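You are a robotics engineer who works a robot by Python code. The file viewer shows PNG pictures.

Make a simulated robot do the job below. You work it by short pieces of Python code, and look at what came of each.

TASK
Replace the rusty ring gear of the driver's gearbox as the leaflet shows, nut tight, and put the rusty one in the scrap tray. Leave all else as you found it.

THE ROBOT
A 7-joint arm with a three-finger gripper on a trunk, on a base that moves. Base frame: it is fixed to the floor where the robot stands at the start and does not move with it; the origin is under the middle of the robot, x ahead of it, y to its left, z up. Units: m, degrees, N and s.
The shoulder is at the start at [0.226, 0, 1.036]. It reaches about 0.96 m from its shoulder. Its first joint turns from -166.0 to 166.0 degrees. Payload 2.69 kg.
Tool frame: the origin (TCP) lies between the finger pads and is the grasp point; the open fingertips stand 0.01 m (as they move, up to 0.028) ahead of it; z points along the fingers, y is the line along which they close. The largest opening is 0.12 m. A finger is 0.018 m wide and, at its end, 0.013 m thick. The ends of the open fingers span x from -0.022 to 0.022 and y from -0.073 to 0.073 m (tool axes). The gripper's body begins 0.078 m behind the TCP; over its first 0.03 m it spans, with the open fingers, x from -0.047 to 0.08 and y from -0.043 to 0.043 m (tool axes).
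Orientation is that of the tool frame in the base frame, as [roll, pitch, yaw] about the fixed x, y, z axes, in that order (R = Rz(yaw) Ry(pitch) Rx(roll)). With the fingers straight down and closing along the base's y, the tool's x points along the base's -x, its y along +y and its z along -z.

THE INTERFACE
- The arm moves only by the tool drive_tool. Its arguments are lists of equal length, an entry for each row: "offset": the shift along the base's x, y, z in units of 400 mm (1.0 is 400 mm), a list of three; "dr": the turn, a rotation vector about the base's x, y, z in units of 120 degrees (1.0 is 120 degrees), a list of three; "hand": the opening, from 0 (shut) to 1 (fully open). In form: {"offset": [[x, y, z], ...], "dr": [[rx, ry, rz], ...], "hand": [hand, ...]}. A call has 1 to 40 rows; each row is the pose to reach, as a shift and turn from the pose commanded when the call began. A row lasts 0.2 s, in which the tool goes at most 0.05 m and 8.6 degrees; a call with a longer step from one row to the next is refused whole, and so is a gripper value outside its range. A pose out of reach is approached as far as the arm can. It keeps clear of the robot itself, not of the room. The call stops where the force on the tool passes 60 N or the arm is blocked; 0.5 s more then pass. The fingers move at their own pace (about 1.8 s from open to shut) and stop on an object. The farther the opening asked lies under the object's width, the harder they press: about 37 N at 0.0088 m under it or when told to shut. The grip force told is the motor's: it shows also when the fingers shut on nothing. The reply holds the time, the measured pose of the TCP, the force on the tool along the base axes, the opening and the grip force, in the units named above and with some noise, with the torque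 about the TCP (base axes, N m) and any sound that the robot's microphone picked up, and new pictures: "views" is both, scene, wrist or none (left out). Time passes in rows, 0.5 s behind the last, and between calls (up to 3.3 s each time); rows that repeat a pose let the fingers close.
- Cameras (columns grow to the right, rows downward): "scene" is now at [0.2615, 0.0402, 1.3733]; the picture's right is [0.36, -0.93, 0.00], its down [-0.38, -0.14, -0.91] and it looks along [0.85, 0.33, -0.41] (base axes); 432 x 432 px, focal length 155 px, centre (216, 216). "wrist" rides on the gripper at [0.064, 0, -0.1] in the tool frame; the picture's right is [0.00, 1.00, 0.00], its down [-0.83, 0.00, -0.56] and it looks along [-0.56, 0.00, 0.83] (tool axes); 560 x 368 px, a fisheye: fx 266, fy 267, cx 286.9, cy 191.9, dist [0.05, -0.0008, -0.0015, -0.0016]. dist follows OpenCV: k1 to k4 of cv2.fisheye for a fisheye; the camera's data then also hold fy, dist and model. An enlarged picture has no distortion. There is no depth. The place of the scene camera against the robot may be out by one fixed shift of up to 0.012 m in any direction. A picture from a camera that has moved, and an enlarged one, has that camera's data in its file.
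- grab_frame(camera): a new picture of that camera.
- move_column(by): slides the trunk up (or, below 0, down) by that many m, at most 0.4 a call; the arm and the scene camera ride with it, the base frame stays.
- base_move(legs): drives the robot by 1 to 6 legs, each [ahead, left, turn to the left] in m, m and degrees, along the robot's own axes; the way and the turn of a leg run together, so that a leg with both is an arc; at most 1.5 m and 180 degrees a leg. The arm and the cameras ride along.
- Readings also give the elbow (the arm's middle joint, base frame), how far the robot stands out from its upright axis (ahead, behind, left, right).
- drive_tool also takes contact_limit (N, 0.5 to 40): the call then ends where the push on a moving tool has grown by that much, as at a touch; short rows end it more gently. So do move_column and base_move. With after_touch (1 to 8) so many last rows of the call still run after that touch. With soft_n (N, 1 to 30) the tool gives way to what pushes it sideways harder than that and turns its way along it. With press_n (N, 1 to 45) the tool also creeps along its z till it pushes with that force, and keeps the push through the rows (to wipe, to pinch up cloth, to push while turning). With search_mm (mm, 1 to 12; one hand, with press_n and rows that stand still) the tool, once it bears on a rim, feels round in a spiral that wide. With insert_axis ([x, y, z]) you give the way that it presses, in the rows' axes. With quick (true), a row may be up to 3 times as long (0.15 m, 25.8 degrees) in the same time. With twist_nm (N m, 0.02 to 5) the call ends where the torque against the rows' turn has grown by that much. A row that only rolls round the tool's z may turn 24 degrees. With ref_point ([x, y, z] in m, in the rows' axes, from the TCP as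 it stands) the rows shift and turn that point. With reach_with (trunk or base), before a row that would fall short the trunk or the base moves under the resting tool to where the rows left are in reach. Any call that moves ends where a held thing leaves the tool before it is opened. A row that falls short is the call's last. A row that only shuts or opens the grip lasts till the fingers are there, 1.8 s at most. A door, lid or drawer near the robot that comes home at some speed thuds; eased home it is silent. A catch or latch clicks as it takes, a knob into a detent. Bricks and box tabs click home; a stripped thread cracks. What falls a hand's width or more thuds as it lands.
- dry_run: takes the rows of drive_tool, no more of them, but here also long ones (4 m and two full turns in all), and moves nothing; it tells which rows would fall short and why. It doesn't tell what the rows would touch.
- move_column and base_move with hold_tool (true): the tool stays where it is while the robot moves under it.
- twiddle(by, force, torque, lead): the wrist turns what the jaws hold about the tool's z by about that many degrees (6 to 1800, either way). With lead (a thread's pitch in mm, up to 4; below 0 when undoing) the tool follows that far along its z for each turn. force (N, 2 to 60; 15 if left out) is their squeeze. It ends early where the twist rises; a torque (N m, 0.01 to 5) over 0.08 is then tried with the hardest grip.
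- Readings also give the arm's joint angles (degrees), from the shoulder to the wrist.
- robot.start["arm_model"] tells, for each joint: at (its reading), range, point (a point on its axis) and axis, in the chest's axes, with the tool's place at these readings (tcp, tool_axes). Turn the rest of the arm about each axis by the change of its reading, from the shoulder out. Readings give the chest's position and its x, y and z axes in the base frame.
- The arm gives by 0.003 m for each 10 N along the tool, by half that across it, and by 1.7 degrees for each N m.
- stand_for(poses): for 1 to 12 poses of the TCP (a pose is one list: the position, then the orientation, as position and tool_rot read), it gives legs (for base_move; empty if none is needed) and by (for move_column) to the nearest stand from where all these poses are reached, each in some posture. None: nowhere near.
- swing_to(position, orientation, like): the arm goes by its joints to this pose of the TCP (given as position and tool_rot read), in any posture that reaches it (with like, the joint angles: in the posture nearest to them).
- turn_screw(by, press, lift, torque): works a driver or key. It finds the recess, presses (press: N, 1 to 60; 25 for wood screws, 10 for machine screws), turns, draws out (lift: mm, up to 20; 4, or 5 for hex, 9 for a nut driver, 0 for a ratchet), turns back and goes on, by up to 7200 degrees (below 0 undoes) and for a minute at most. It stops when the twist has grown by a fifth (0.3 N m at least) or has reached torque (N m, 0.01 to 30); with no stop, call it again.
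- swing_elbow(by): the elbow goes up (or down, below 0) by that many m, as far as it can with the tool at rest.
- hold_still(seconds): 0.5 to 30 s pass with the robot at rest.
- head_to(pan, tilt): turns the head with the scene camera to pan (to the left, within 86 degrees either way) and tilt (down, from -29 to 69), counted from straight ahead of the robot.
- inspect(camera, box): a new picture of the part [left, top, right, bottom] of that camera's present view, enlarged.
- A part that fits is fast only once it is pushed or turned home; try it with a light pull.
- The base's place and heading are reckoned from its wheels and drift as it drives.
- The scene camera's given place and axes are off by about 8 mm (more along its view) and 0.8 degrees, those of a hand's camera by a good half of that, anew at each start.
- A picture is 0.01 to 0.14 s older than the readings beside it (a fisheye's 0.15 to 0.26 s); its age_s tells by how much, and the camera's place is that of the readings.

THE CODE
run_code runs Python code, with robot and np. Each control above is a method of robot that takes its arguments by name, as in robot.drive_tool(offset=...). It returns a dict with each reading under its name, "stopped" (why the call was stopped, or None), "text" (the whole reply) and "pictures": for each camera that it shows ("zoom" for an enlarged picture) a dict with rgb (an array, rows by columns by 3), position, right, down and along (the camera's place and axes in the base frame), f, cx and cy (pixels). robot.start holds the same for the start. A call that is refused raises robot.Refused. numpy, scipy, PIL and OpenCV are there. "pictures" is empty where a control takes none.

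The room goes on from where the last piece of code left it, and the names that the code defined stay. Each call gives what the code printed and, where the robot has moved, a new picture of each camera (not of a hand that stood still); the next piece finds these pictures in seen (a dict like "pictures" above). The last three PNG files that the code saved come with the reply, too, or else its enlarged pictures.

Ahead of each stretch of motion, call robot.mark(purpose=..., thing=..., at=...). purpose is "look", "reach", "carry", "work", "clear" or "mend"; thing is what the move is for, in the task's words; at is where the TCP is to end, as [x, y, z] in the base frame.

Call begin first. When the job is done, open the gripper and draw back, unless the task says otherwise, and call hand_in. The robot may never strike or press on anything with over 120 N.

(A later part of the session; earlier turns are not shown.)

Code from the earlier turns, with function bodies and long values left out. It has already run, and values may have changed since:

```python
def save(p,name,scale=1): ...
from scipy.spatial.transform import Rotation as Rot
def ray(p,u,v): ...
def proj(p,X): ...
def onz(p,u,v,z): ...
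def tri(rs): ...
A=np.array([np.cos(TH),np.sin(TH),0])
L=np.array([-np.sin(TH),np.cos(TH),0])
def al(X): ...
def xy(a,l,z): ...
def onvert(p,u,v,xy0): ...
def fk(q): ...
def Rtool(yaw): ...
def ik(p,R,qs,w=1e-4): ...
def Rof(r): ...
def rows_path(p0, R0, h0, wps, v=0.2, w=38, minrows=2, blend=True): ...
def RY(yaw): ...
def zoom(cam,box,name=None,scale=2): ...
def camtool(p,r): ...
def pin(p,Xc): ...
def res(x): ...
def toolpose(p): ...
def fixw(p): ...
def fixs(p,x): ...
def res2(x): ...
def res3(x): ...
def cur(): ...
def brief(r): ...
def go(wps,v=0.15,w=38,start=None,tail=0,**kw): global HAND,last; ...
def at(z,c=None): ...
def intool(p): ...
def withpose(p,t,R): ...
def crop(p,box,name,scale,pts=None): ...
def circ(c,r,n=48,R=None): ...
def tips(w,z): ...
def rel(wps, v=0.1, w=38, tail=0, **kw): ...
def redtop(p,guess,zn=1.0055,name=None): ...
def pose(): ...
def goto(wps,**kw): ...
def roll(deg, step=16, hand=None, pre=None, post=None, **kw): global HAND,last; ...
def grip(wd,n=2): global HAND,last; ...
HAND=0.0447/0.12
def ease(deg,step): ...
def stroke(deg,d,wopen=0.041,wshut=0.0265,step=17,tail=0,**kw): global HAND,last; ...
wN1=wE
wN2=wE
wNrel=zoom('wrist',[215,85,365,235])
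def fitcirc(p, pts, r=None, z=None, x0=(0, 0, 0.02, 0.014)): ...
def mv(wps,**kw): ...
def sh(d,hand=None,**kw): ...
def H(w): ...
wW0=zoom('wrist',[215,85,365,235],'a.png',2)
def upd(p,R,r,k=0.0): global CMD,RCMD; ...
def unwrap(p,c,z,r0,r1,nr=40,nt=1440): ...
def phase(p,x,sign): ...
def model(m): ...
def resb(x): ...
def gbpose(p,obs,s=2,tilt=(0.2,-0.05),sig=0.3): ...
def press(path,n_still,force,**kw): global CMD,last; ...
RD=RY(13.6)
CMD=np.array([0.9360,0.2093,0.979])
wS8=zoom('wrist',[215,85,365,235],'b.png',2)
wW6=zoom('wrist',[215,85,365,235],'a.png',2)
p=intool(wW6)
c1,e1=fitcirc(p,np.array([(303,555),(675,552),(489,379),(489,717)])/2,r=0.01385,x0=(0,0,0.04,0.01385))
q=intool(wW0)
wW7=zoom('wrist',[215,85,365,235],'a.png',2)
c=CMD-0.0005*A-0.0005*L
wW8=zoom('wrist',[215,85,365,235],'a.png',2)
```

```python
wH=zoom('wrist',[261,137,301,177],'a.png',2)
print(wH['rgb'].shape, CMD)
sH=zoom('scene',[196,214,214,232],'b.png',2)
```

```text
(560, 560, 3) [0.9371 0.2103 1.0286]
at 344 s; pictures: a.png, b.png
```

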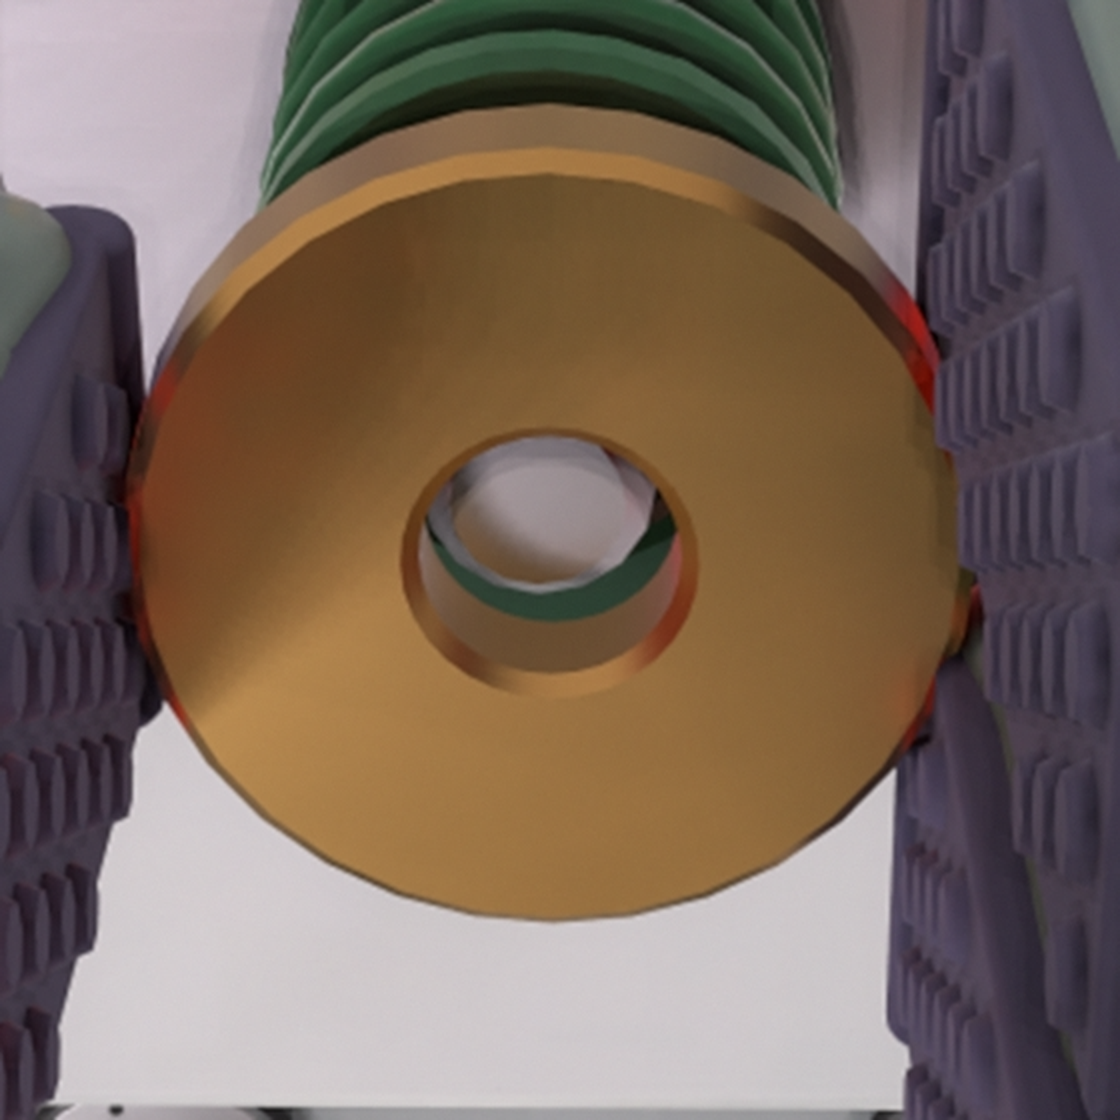

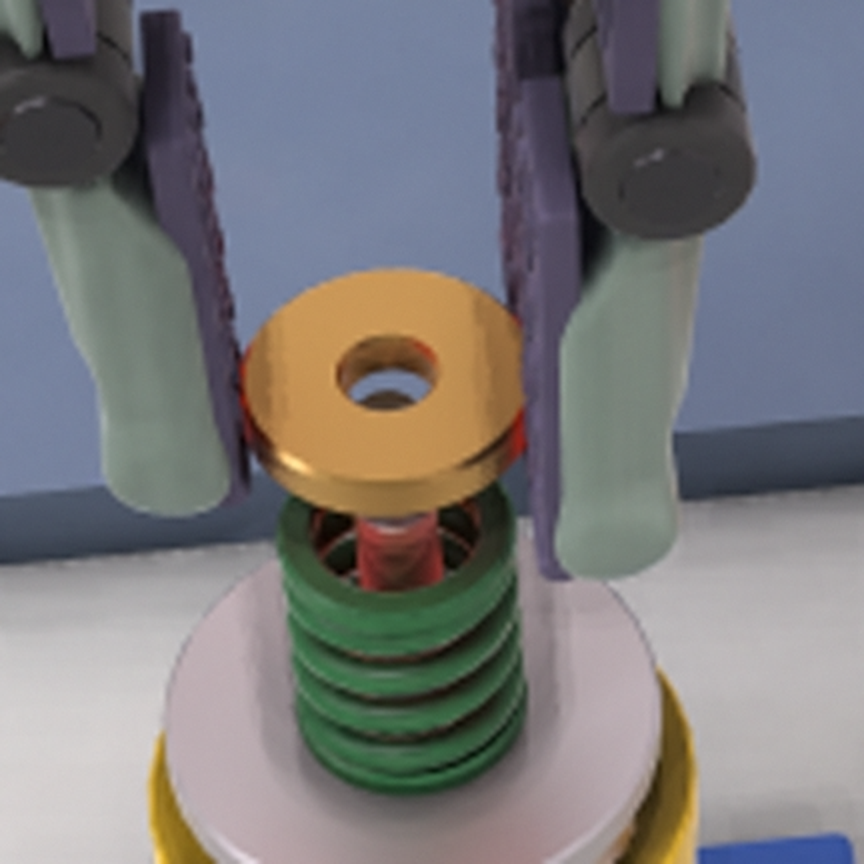

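```python
r=press([np.zeros(3)],3,4,search_mm=1.0)
wW9=zoom('wrist',[215,85,365,235],'a.png',2)
s11=zoom('scene',[187,208,223,244],'c.png',2)
```

```text
t 349.7 stop stopped in row 4: it sank and bears again, or is held from two sides; the commanded pose is now the measured one | read [0.937, 0.2111, 1.014] [-179.9, 0.4, 13.5] | cam [0.9368 0.21   1.0132] [-179.97    0.33   13.77] 
   F [-0.1, 0.1, 0.6] M [-0.01, -0.02, 0.02] w 0.0266 ff 10.4 elbow [0.7015, 0.4705, 1.1677] q [-63.9, 108.6, 64.0, 123.0, 59.4, 100.3, -65.8]
    mean force : [-0.34, 0.23, 1.79]
    joints allow a turn about the tool's z of : [240.0, -60.0]
    the tool went since the first touch : [-0.001, 0.0001, -0.0158]
    stopped in row 4 : it sank and bears again, or is held from two sides; the commanded pose is now the measured one
at 350 s; pictures: scene, wrist, a.png, c.png
```

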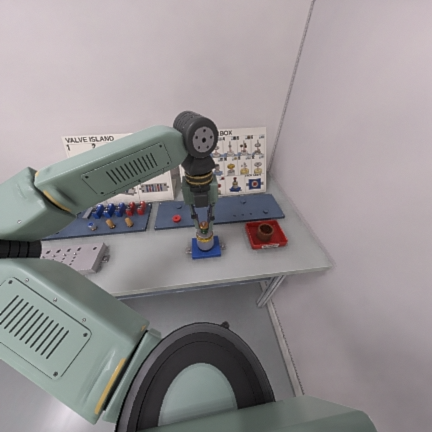

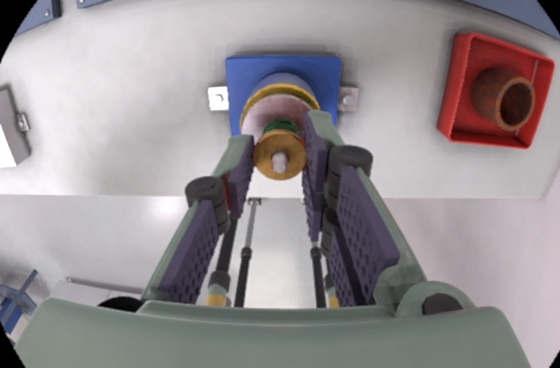

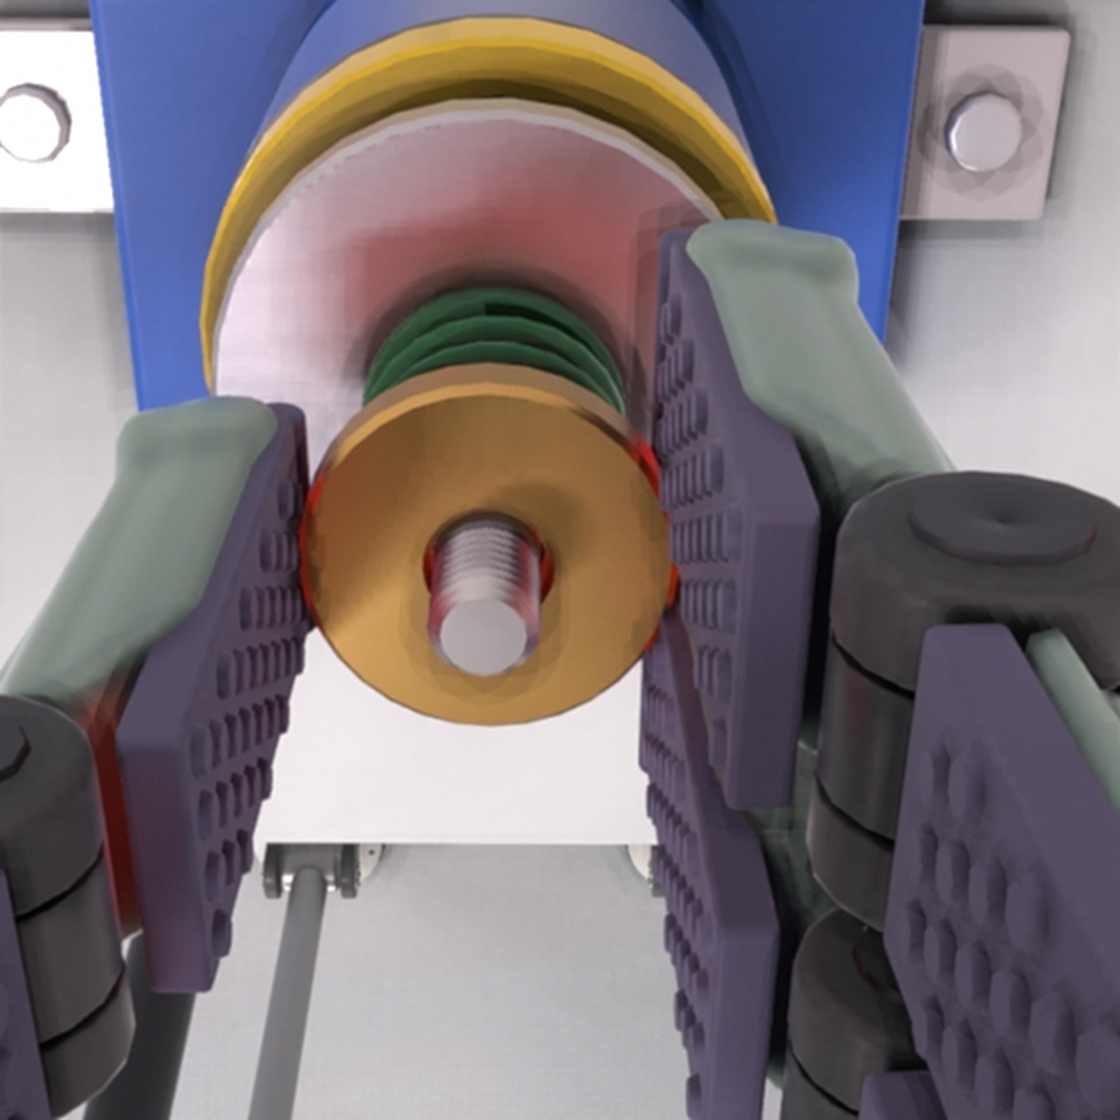

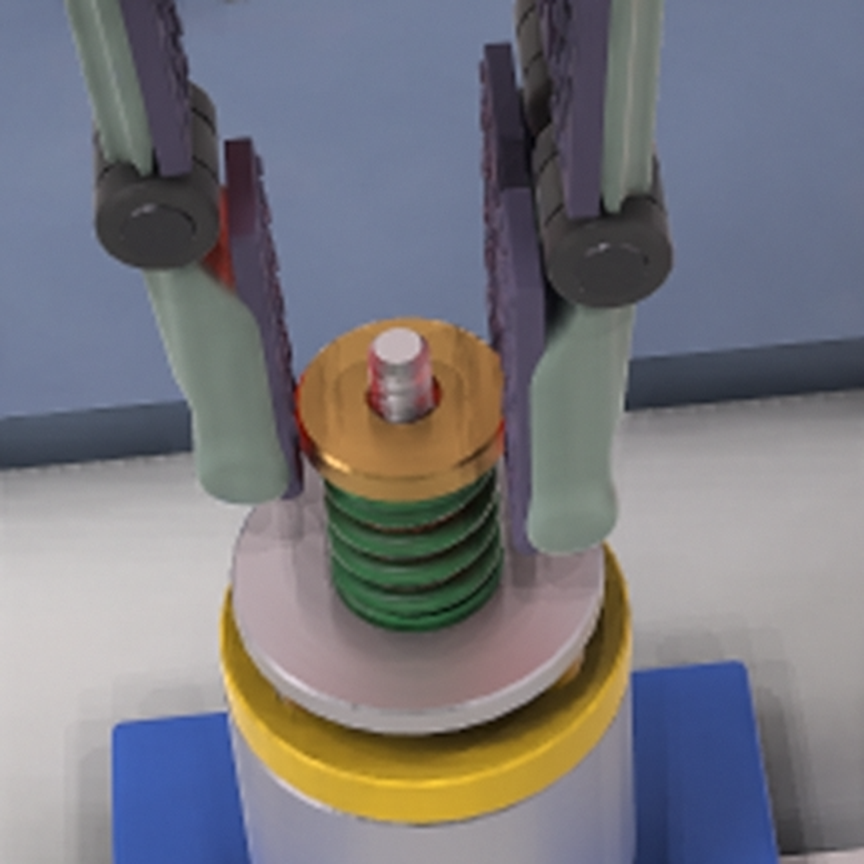

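```python
CMD=np.array([0.9368,0.2105,1.014]); RCMD=Rot.from_euler('xyz',[-179.9,0.4,13.5],degrees=True)
robot.mark(purpose='clear',thing='washer',at=[CMD[0],CMD[1],1.043])
grip(0.04,1)
r=mv([(np.array([CMD[0],CMD[1],1.043]),RD,H(0.042))],v=0.12,tail=0)
PN2=np.array([1.0520,0.3500])
robot.mark(purpose='reach',thing='nut',at=[PN2[0],PN2[1],0.904])
r=mv([(np.array([0.972,0.253,1.043]),RD,H(0.044)),(np.array([PN2[0]-0.010,PN2[1]-0.012,0.985]),RD,H(0.044)),(at(0.94,PN2),RD,H(0.044))],v=0.18,tail=0)
r=mv([(at(0.925,PN2),RD,H(0.044))],v=0.04)
wN3=zoom('wrist',[215,85,365,235],'a.png',2)
save(wNrel,'b.png',2)
s12=zoom('scene',[187,218,223,254],'c.png',2)
```

```text
t 350.3 stop None | read [0.9369, 0.2111, 1.014] [-179.9, 0.4, 13.5] | cam [0.9368 0.21   1.0132] [-179.96    0.33   13.76] 
   F [0.8, -0.8, 0.3] M [0.01, 0.02, 0.04] w 0.0395 ff 0.0 elbow [0.7015, 0.4705, 1.1677] q [-63.9, 108.6, 64.0, 123.0, 59.4, 100.3, -65.8]
    mean force : [-0.02, 0.23, -0.09]
    joints allow a turn about the tool's z of : [240.0, -60.0]
t 351.9 stop None | read [0.9368, 0.213, 1.0422] [179.8, 0.0, 13.5] | cam [0.9367 0.2119 1.0421] [179.98  -0.22  13.78] 
   F [0.6, 0.7, 0.1] M [0.0, 0.03, -0.01] w 0.0422 ff 0.0 elbow [0.6973, 0.465, 1.1822] q [-64.1, 110.4, 60.9, 120.4, 57.0, 102.4, -64.9]
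    joints allow a turn about the tool's z of : [240.0, -50.0]
t 354.1 stop None | read [1.0528, 0.3517, 0.9375] [179.7, 0.2, 13.5] | cam [1.0522 0.3514 0.9382] [179.73   0.01  13.91] 
   F [0.7, -0.5, 0.2] M [0.01, 0.02, -0.01] w 0.0442 ff 0.0 elbow [0.7196, 0.4773, 1.1269] q [-61.8, 102.9, 80.8, 100.0, 75.3, 96.5, -39.6]
    joints allow a turn about the tool's z of : [210.0, -140.0]
t 354.9 stop None | read [1.0523, 0.3502, 0.9232] [179.7, 0.1, 13.5] | cam [1.0525 0.3517 0.924 ] [179.78   0.04  13.96] 
   F [-0.3, 0.3, -0.5] M [0.01, 0.03, -0.04] w 0.0442 ff 0.1 elbow [0.7166, 0.4776, 1.1141] q [-62.0, 101.8, 82.1, 100.9, 76.6, 95.3, -40.0]
    joints allow a turn about the tool's z of : [210.0, -140.0]
at 355 s; pictures: scene, wrist, a.png, b.png, c.png
```

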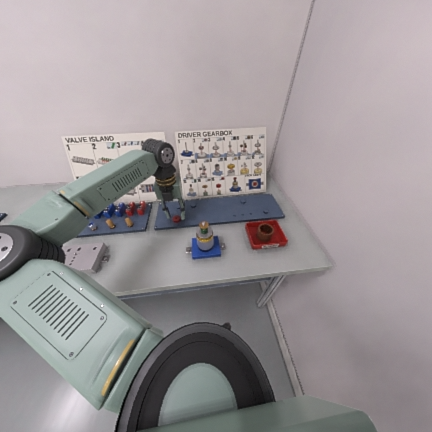

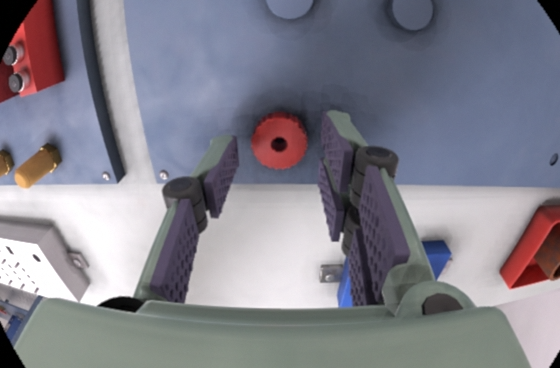

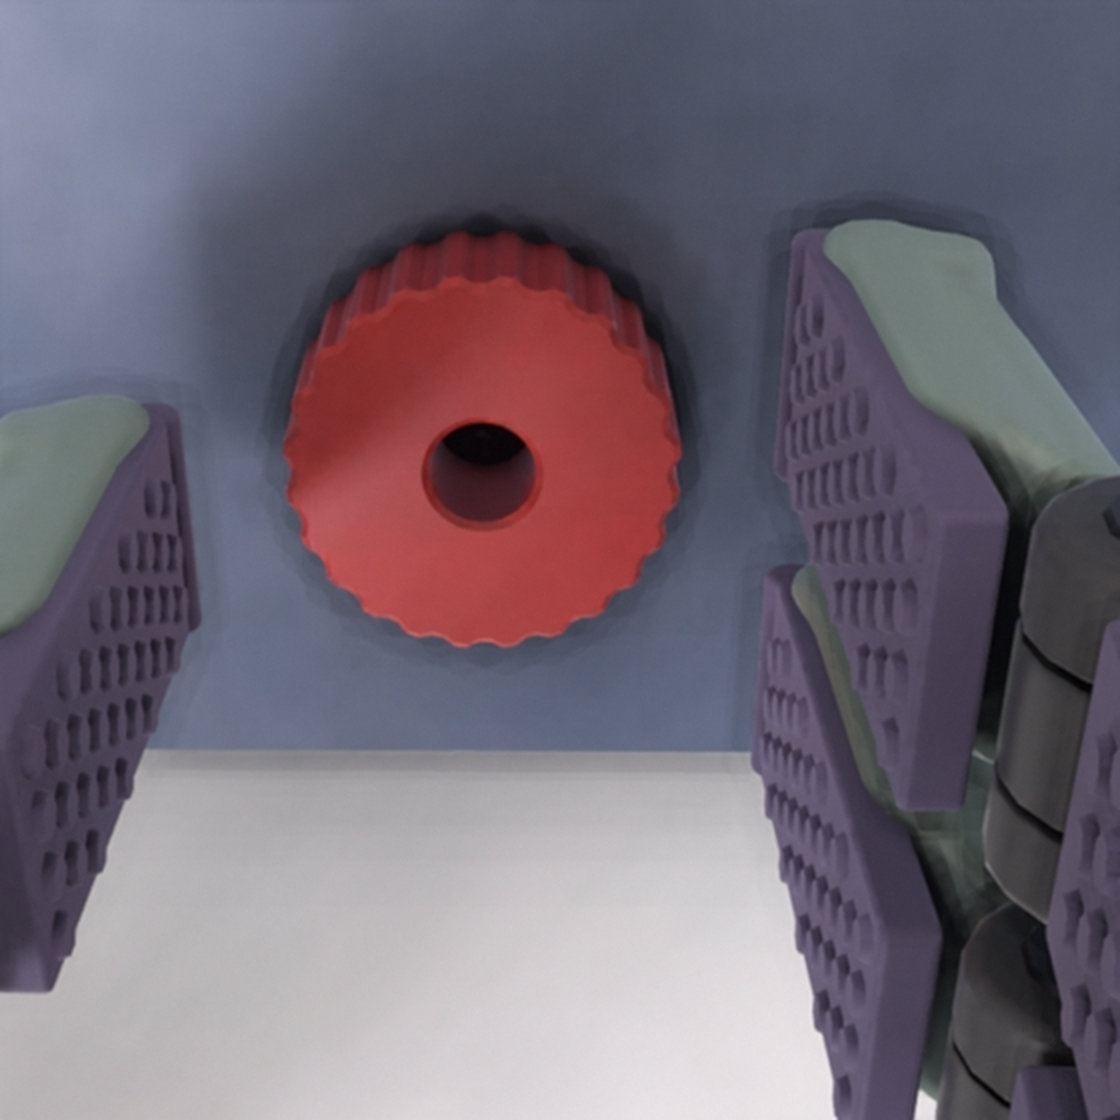

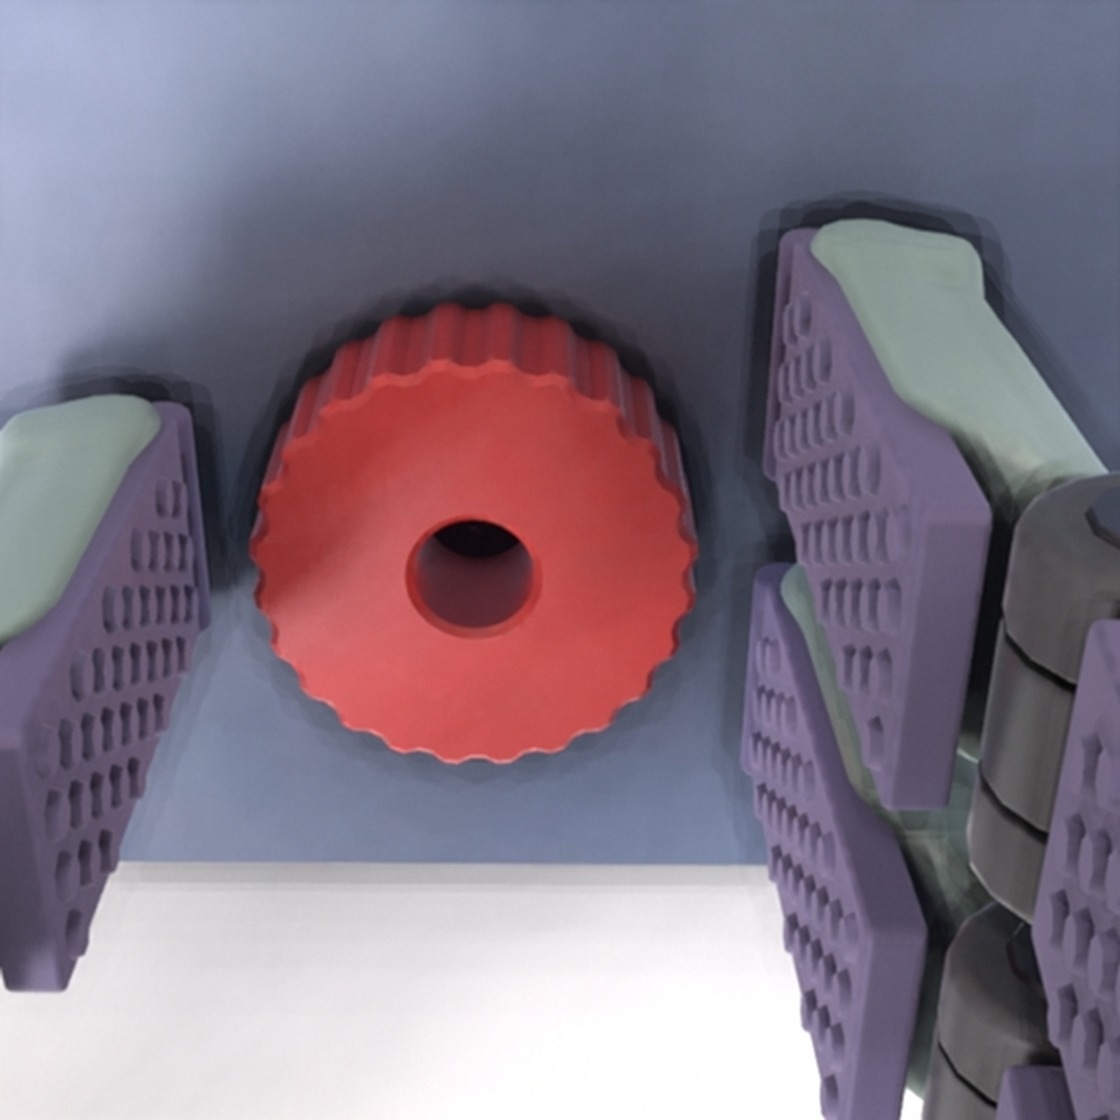

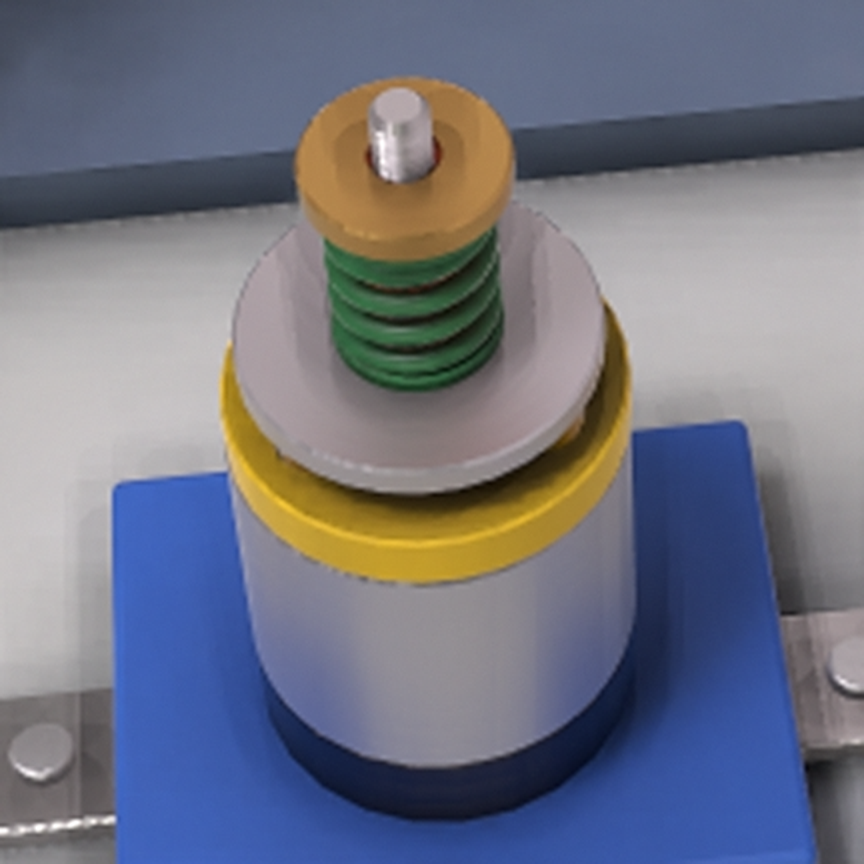

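```python
c1,e1=fitcirc(intool(wN3),np.array([(284,460),(683,455),(495,276),(485,648)])/2,r=0.016,x0=(0,0,0.04,0.016))
c0,e0=fitcirc(intool(wNrel),np.array([(250,560),(699,555),(490,360),(475,765)])/2,r=0.016,x0=(0,0,0.02,0.016))
print(c1,c0)
print(onz(intool(wN3),482/2,474/2,c1[2]),onz(intool(wNrel),474/2,576/2,c0[2]),onz(intool(wN2),478/2,588/2,0.0165))
zoom('scene',[174,124,270,200],'a.png',2)
zoom('scene',[205,160,270,200],'b.png',2); None
```

```text
[-0.0001 -0.      0.0364  0.016 ] [ 0.0004 -0.0001  0.017   0.016 ]
[-0.0002 -0.0002  0.0364] [ 0.0004 -0.0002  0.017 ] [-0.0003  0.0001  0.0165]
at 355 s; pictures: a.png, b.png
```

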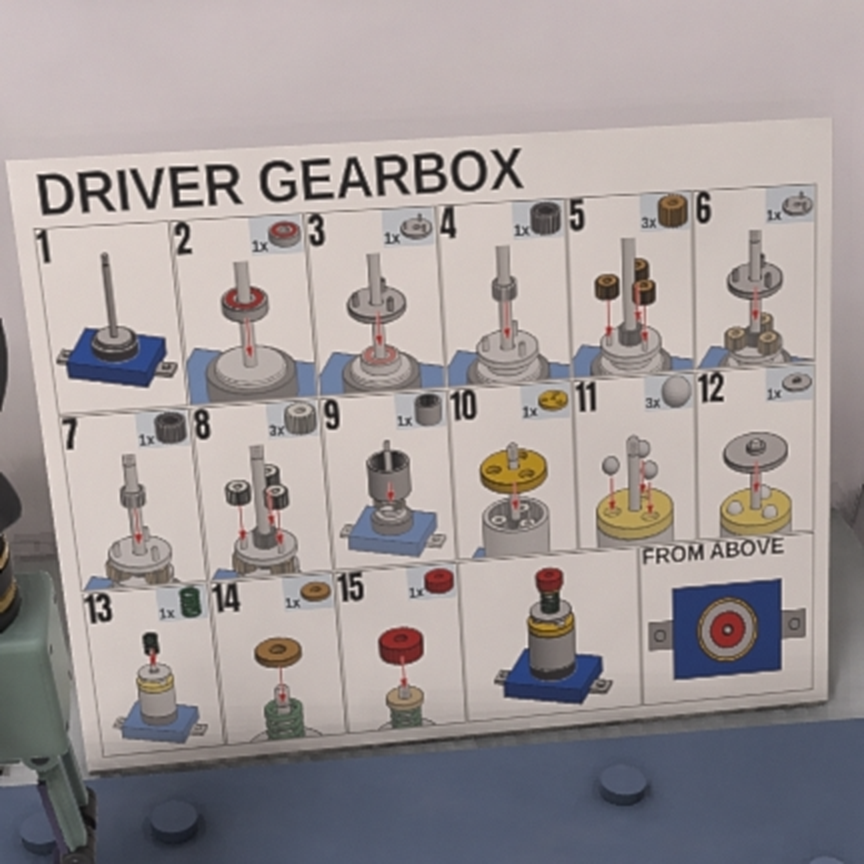

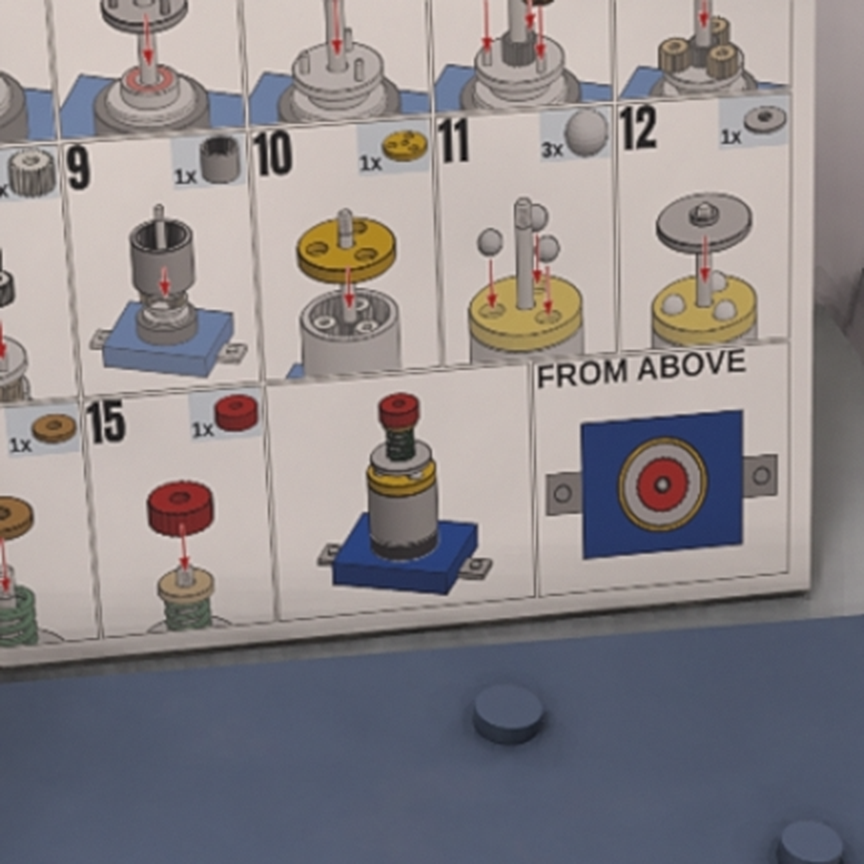

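```python
CMD=np.array([1.0520,0.3507,0.9230]); RCMD=Rot.from_euler('xyz',[179.75,0.2,13.6],degrees=True)
r=mv([(CMD+np.array([0,0,-0.0185]),RD,H(0.041))],v=0.025,contact_limit=3)
wN4=zoom('wrist',[215,85,365,235],'b.png',2)
r=grip(0.0255,2)
wN5=zoom('wrist',[215,85,365,235],'a.png',2)
```

```text
t 356.8 stop None | read [1.0516, 0.3495, 0.9056] [-179.8, -0.1, 13.6] | cam [1.0515 0.3496 0.9041] [-179.69   -0.06   13.82] 
   F [0.5, 0.4, 0.1] M [0.0, -0.02, 0.01] w 0.0449 ff 0.1 elbow [0.7157, 0.4838, 1.11] q [-62.1, 100.8, 83.8, 102.2, 78.3, 93.9, -40.6]
    joints allow a turn about the tool's z of : [210.0, -140.0]
t 357.8 stop None | read [1.0516, 0.3496, 0.9055] [-179.8, -0.1, 13.6] | cam [1.0515 0.3496 0.904 ] [-179.68   -0.06   13.82] 
   F [-0.2, 0.1, -0.2] M [0.04, 0.0, -0.03] w 0.0296 ff 15.9 elbow [0.7157, 0.4838, 1.11] q [-62.1, 100.8, 83.8, 102.2, 78.3, 93.9, -40.6]
    mean force : [0.08, -0.01, -0.15]
    joints allow a turn about the tool's z of : [210.0, -140.0]
at 358 s; pictures: scene, wrist, b.png, a.png
```

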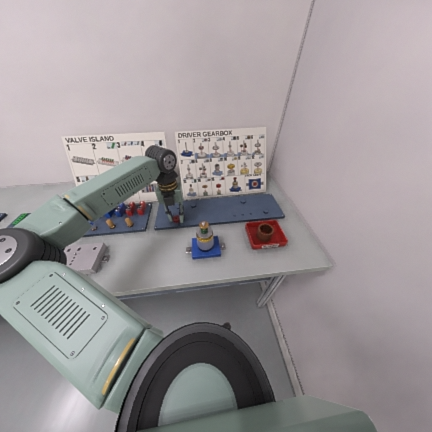

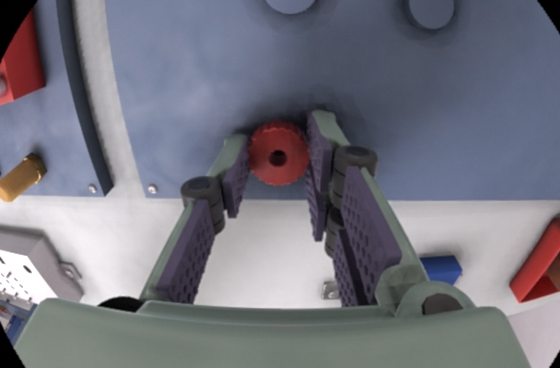

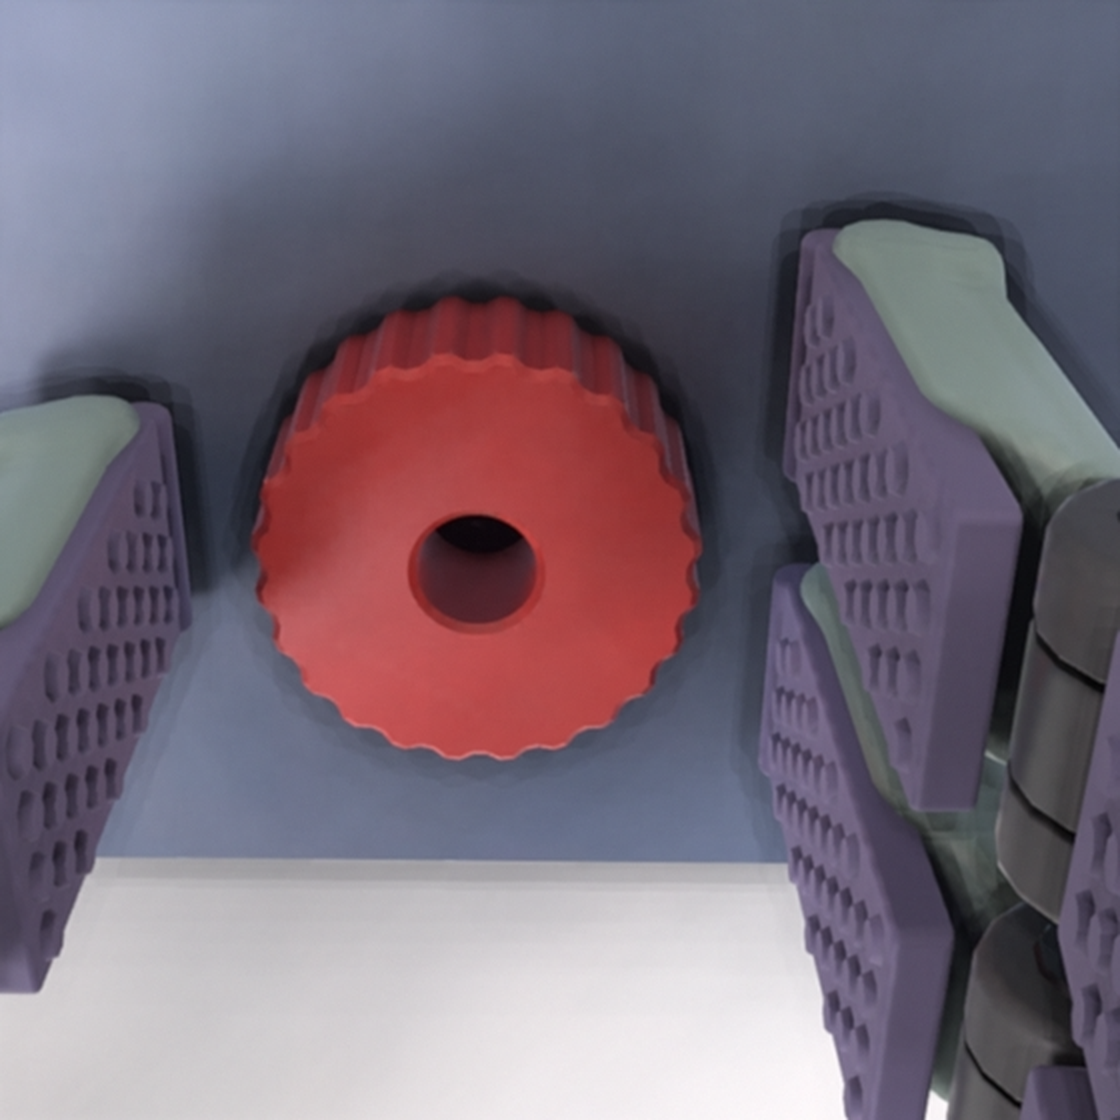

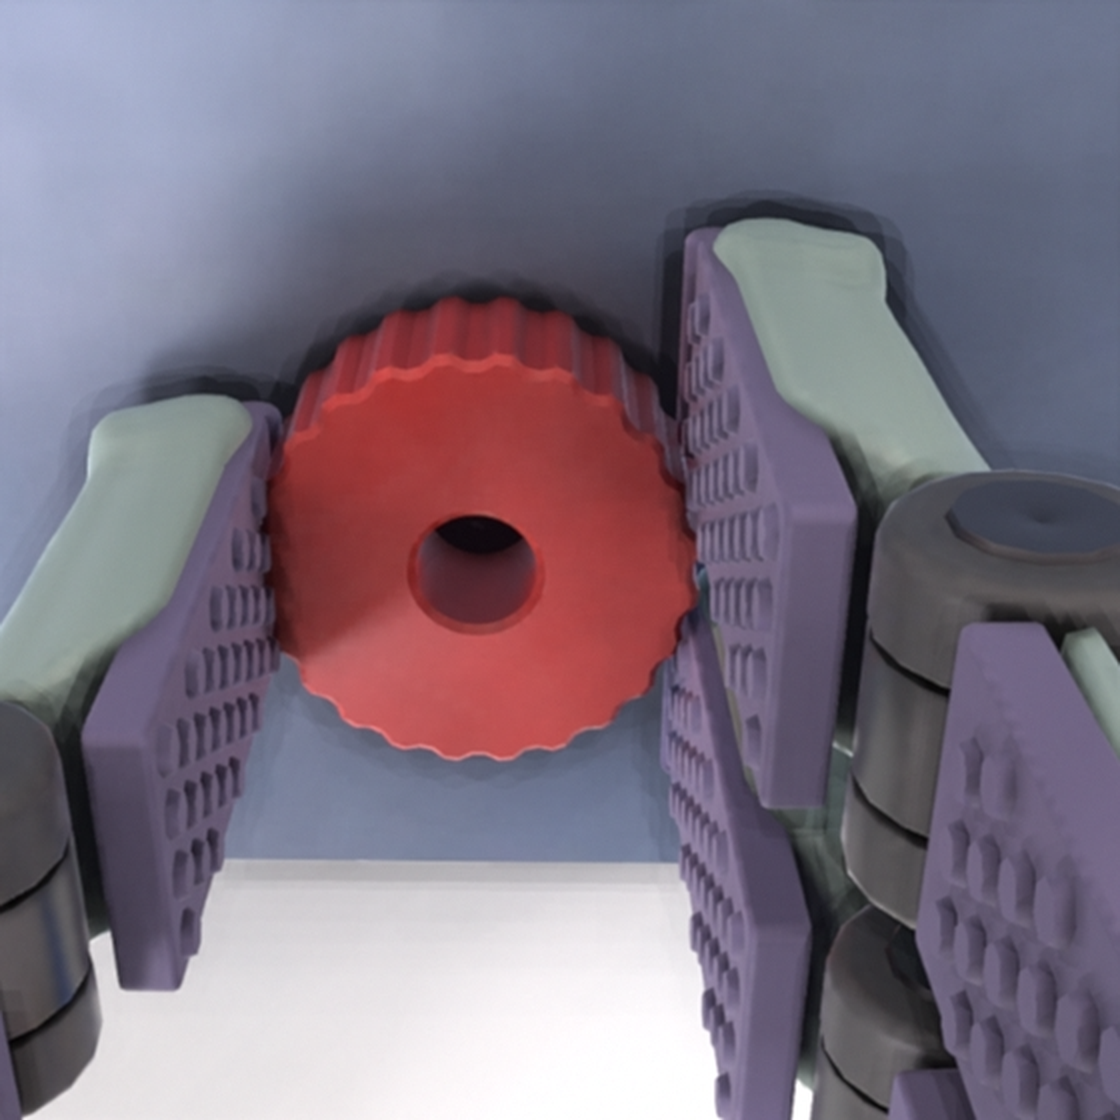

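```python
SH3=np.array([0.9363,0.2097])
robot.mark(purpose='carry',thing='nut',at=[0.9363,0.2097,1.027])
p0=CMD.copy()
r=mv([(p0+np.array([0,0,0.04]),RD,HAND),(np.array([1.015,0.305,1.025]),RD,HAND),(np.array([0.952,0.2285,1.052]),RD,HAND),(at(1.046,SH3),RD,HAND)],v=0.18,tail=0)
r=mv([(at(1.033,SH3),RD,HAND)],v=0.025)
wN6=zoom('wrist',[215,85,365,235],'a.png',2)
save(wN1,'b.png',2)
s13=zoom('scene',[187,208,223,244],'c.png',2)
```

```text
t 360.2 stop None | read [0.9375, 0.2098, 1.0474] [-179.8, -0.2, 13.6] | cam [0.9365 0.2099 1.0464] [-179.71   -0.28   13.82] 
   F [-0.1, -0.3, -0.3] M [0.0, 0.03, 0.0] w 0.0296 ff 15.4 elbow [0.6882, 0.4551, 1.2036] q [-65.6, 114.4, 61.9, 120.0, 54.8, 99.8, -63.2]
    joints allow a turn about the tool's z of : [240.0, -30.0]
t 361.5 stop None | read [0.9366, 0.2097, 1.0328] [-179.9, -0.1, 13.6] | cam [0.9365 0.2092 1.0326] [-179.78   -0.21   13.9 ] 
   F [-0.2, 0.8, -1.1] M [-0.02, 0.01, 0.01] w 0.0296 ff 15.3 elbow [0.6874, 0.46, 1.1988] q [-65.7, 113.6, 63.1, 121.3, 55.8, 98.6, -63.5]
    joints allow a turn about the tool's z of : [240.0, -30.0]
at 362 s; pictures: scene, wrist, a.png, b.png, c.png
```

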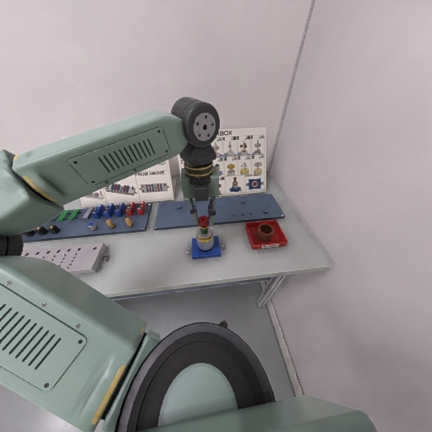

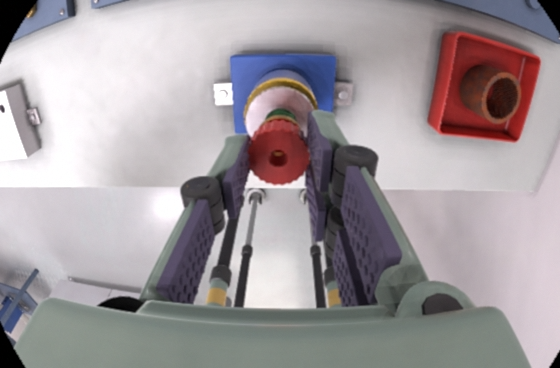

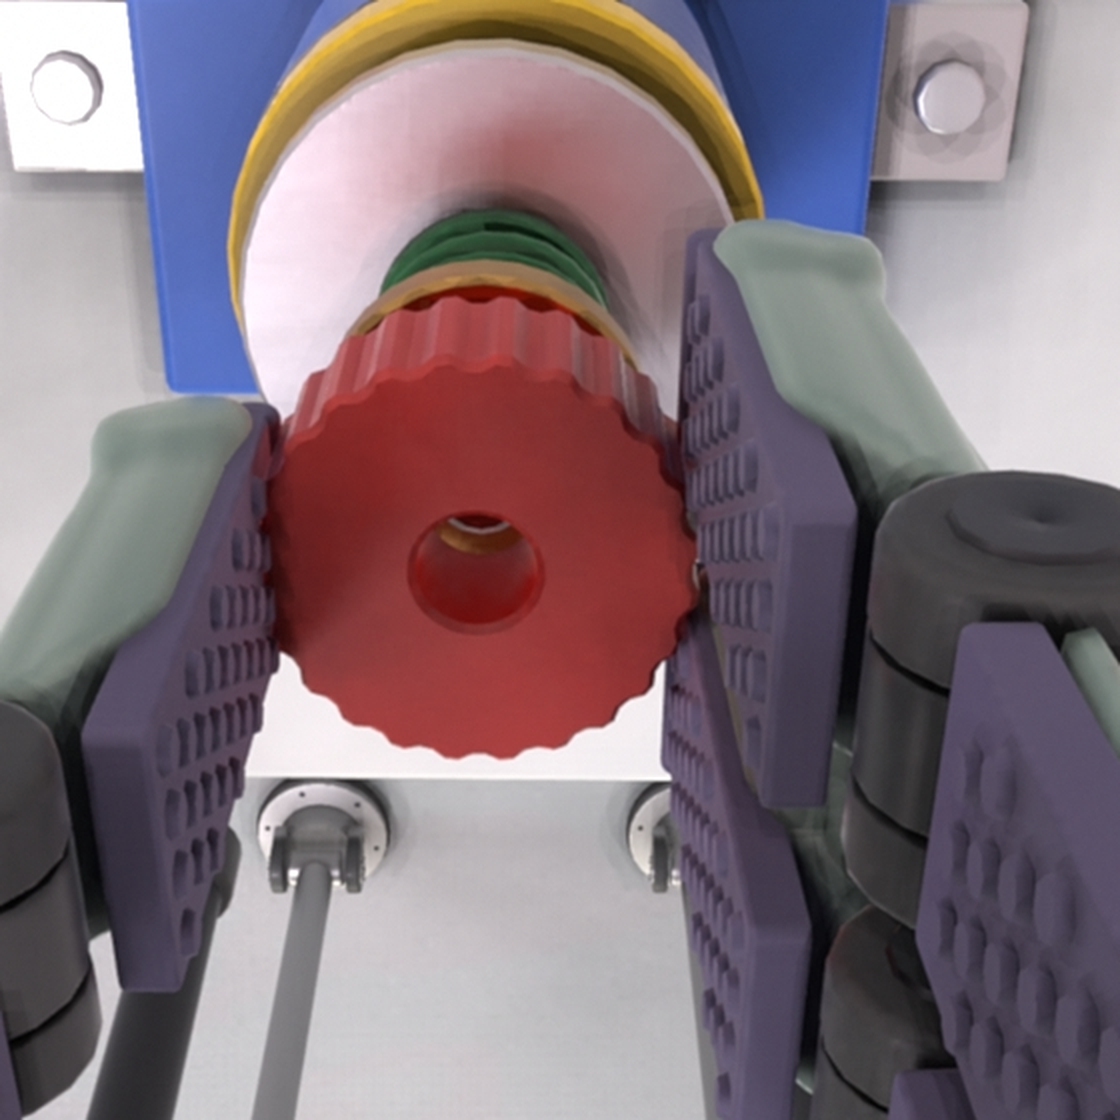

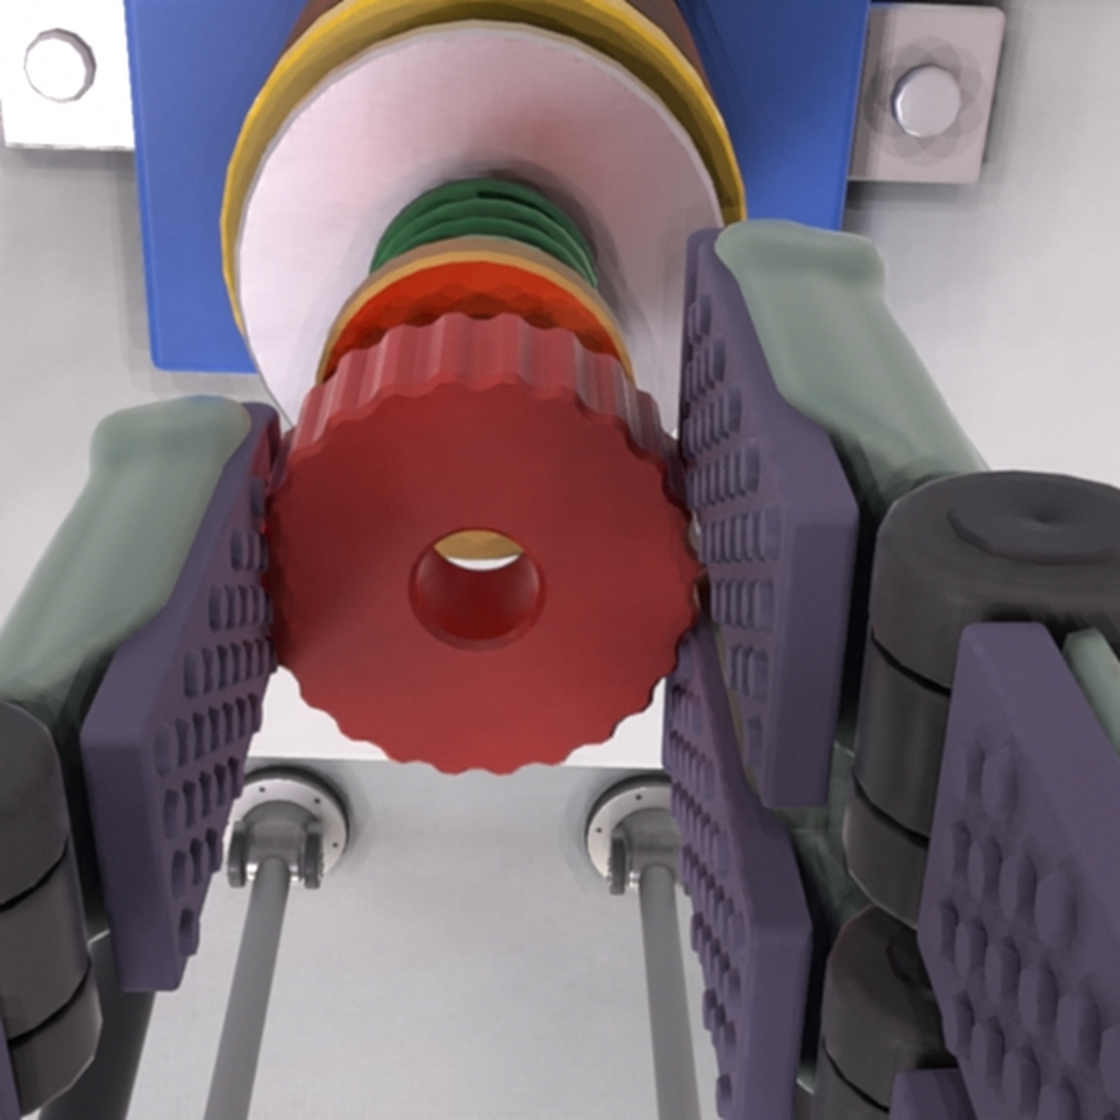

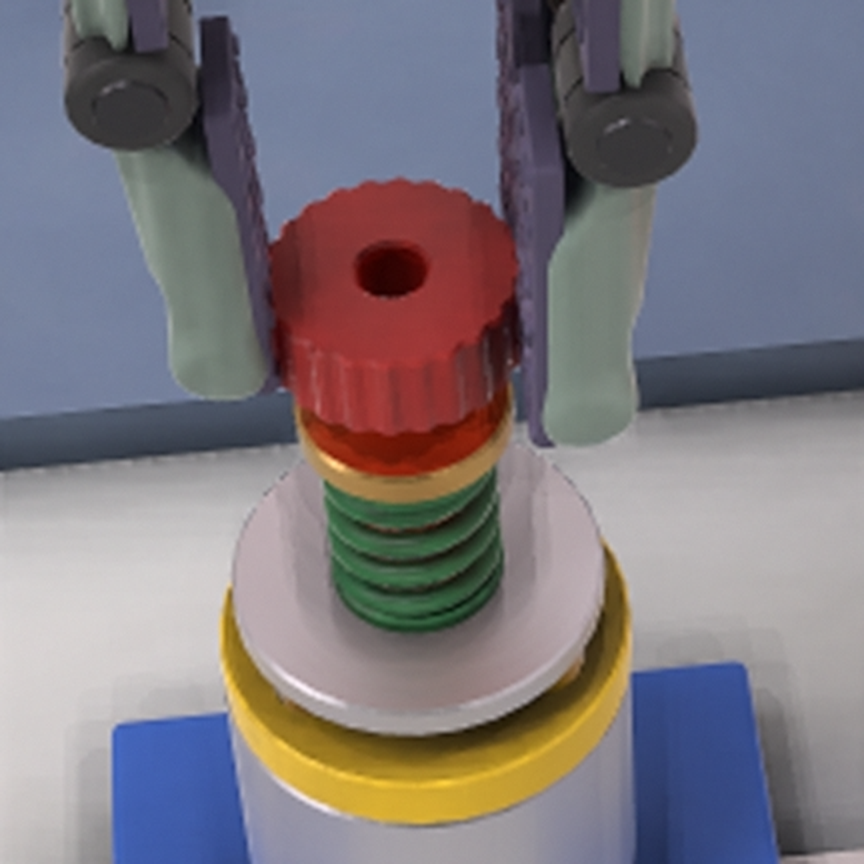

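```python
wH2=zoom('wrist',[259,137,299,177],'a.png',2)
p=intool(wN6)
print('bore top',onz(p,476/2,571/2,0.0172),'bore bottom near',onz(p,480/2,554/2,0.0287))
for zt in (0.030,0.031,0.032): print(zt,onz(p,481/2,529/2,zt))
p=intool(wW8); print('washer case: bore bottom near',onz(p,491/2,586/2,0.0275),'tip near',onz(p,487/2,569/2,0.0275))
for (pp,dz,b1,b2) in ((intool(wW8),0,(56,104),(955,112)),(intool(wW7),0,(62,108),(961,116)),(intool(wN6),0.0042,(67,88),(951,97))):
    a_,b_=onz(pp,b1[0]/2,b1[1]/2,0.149+dz),onz(pp,b2[0]/2,b2[1]/2,0.149+dz)
    print((a_+b_)/2,np.linalg.norm(a_-b_))
```

```text
bore top [ 0.0007 -0.0001  0.0172] bore bottom near [-0.0035 -0.0002  0.0287]
0.03 [-0.002  -0.0001  0.03  ]
0.031 [-0.0025 -0.0001  0.031 ]
0.032 [-0.0029 -0.0002  0.032 ]
washer case: bore bottom near [-0.0057  0.0007  0.0275] tip near [-0.0042  0.0004  0.0275]
[ 0.0023 -0.      0.149 ] 0.11721751787163952
[0.0018 0.0008 0.149 ] 0.11735196952194406
[0.0033 0.0004 0.1532] 0.11667120089952537
at 362 s; pictures: a.png
```

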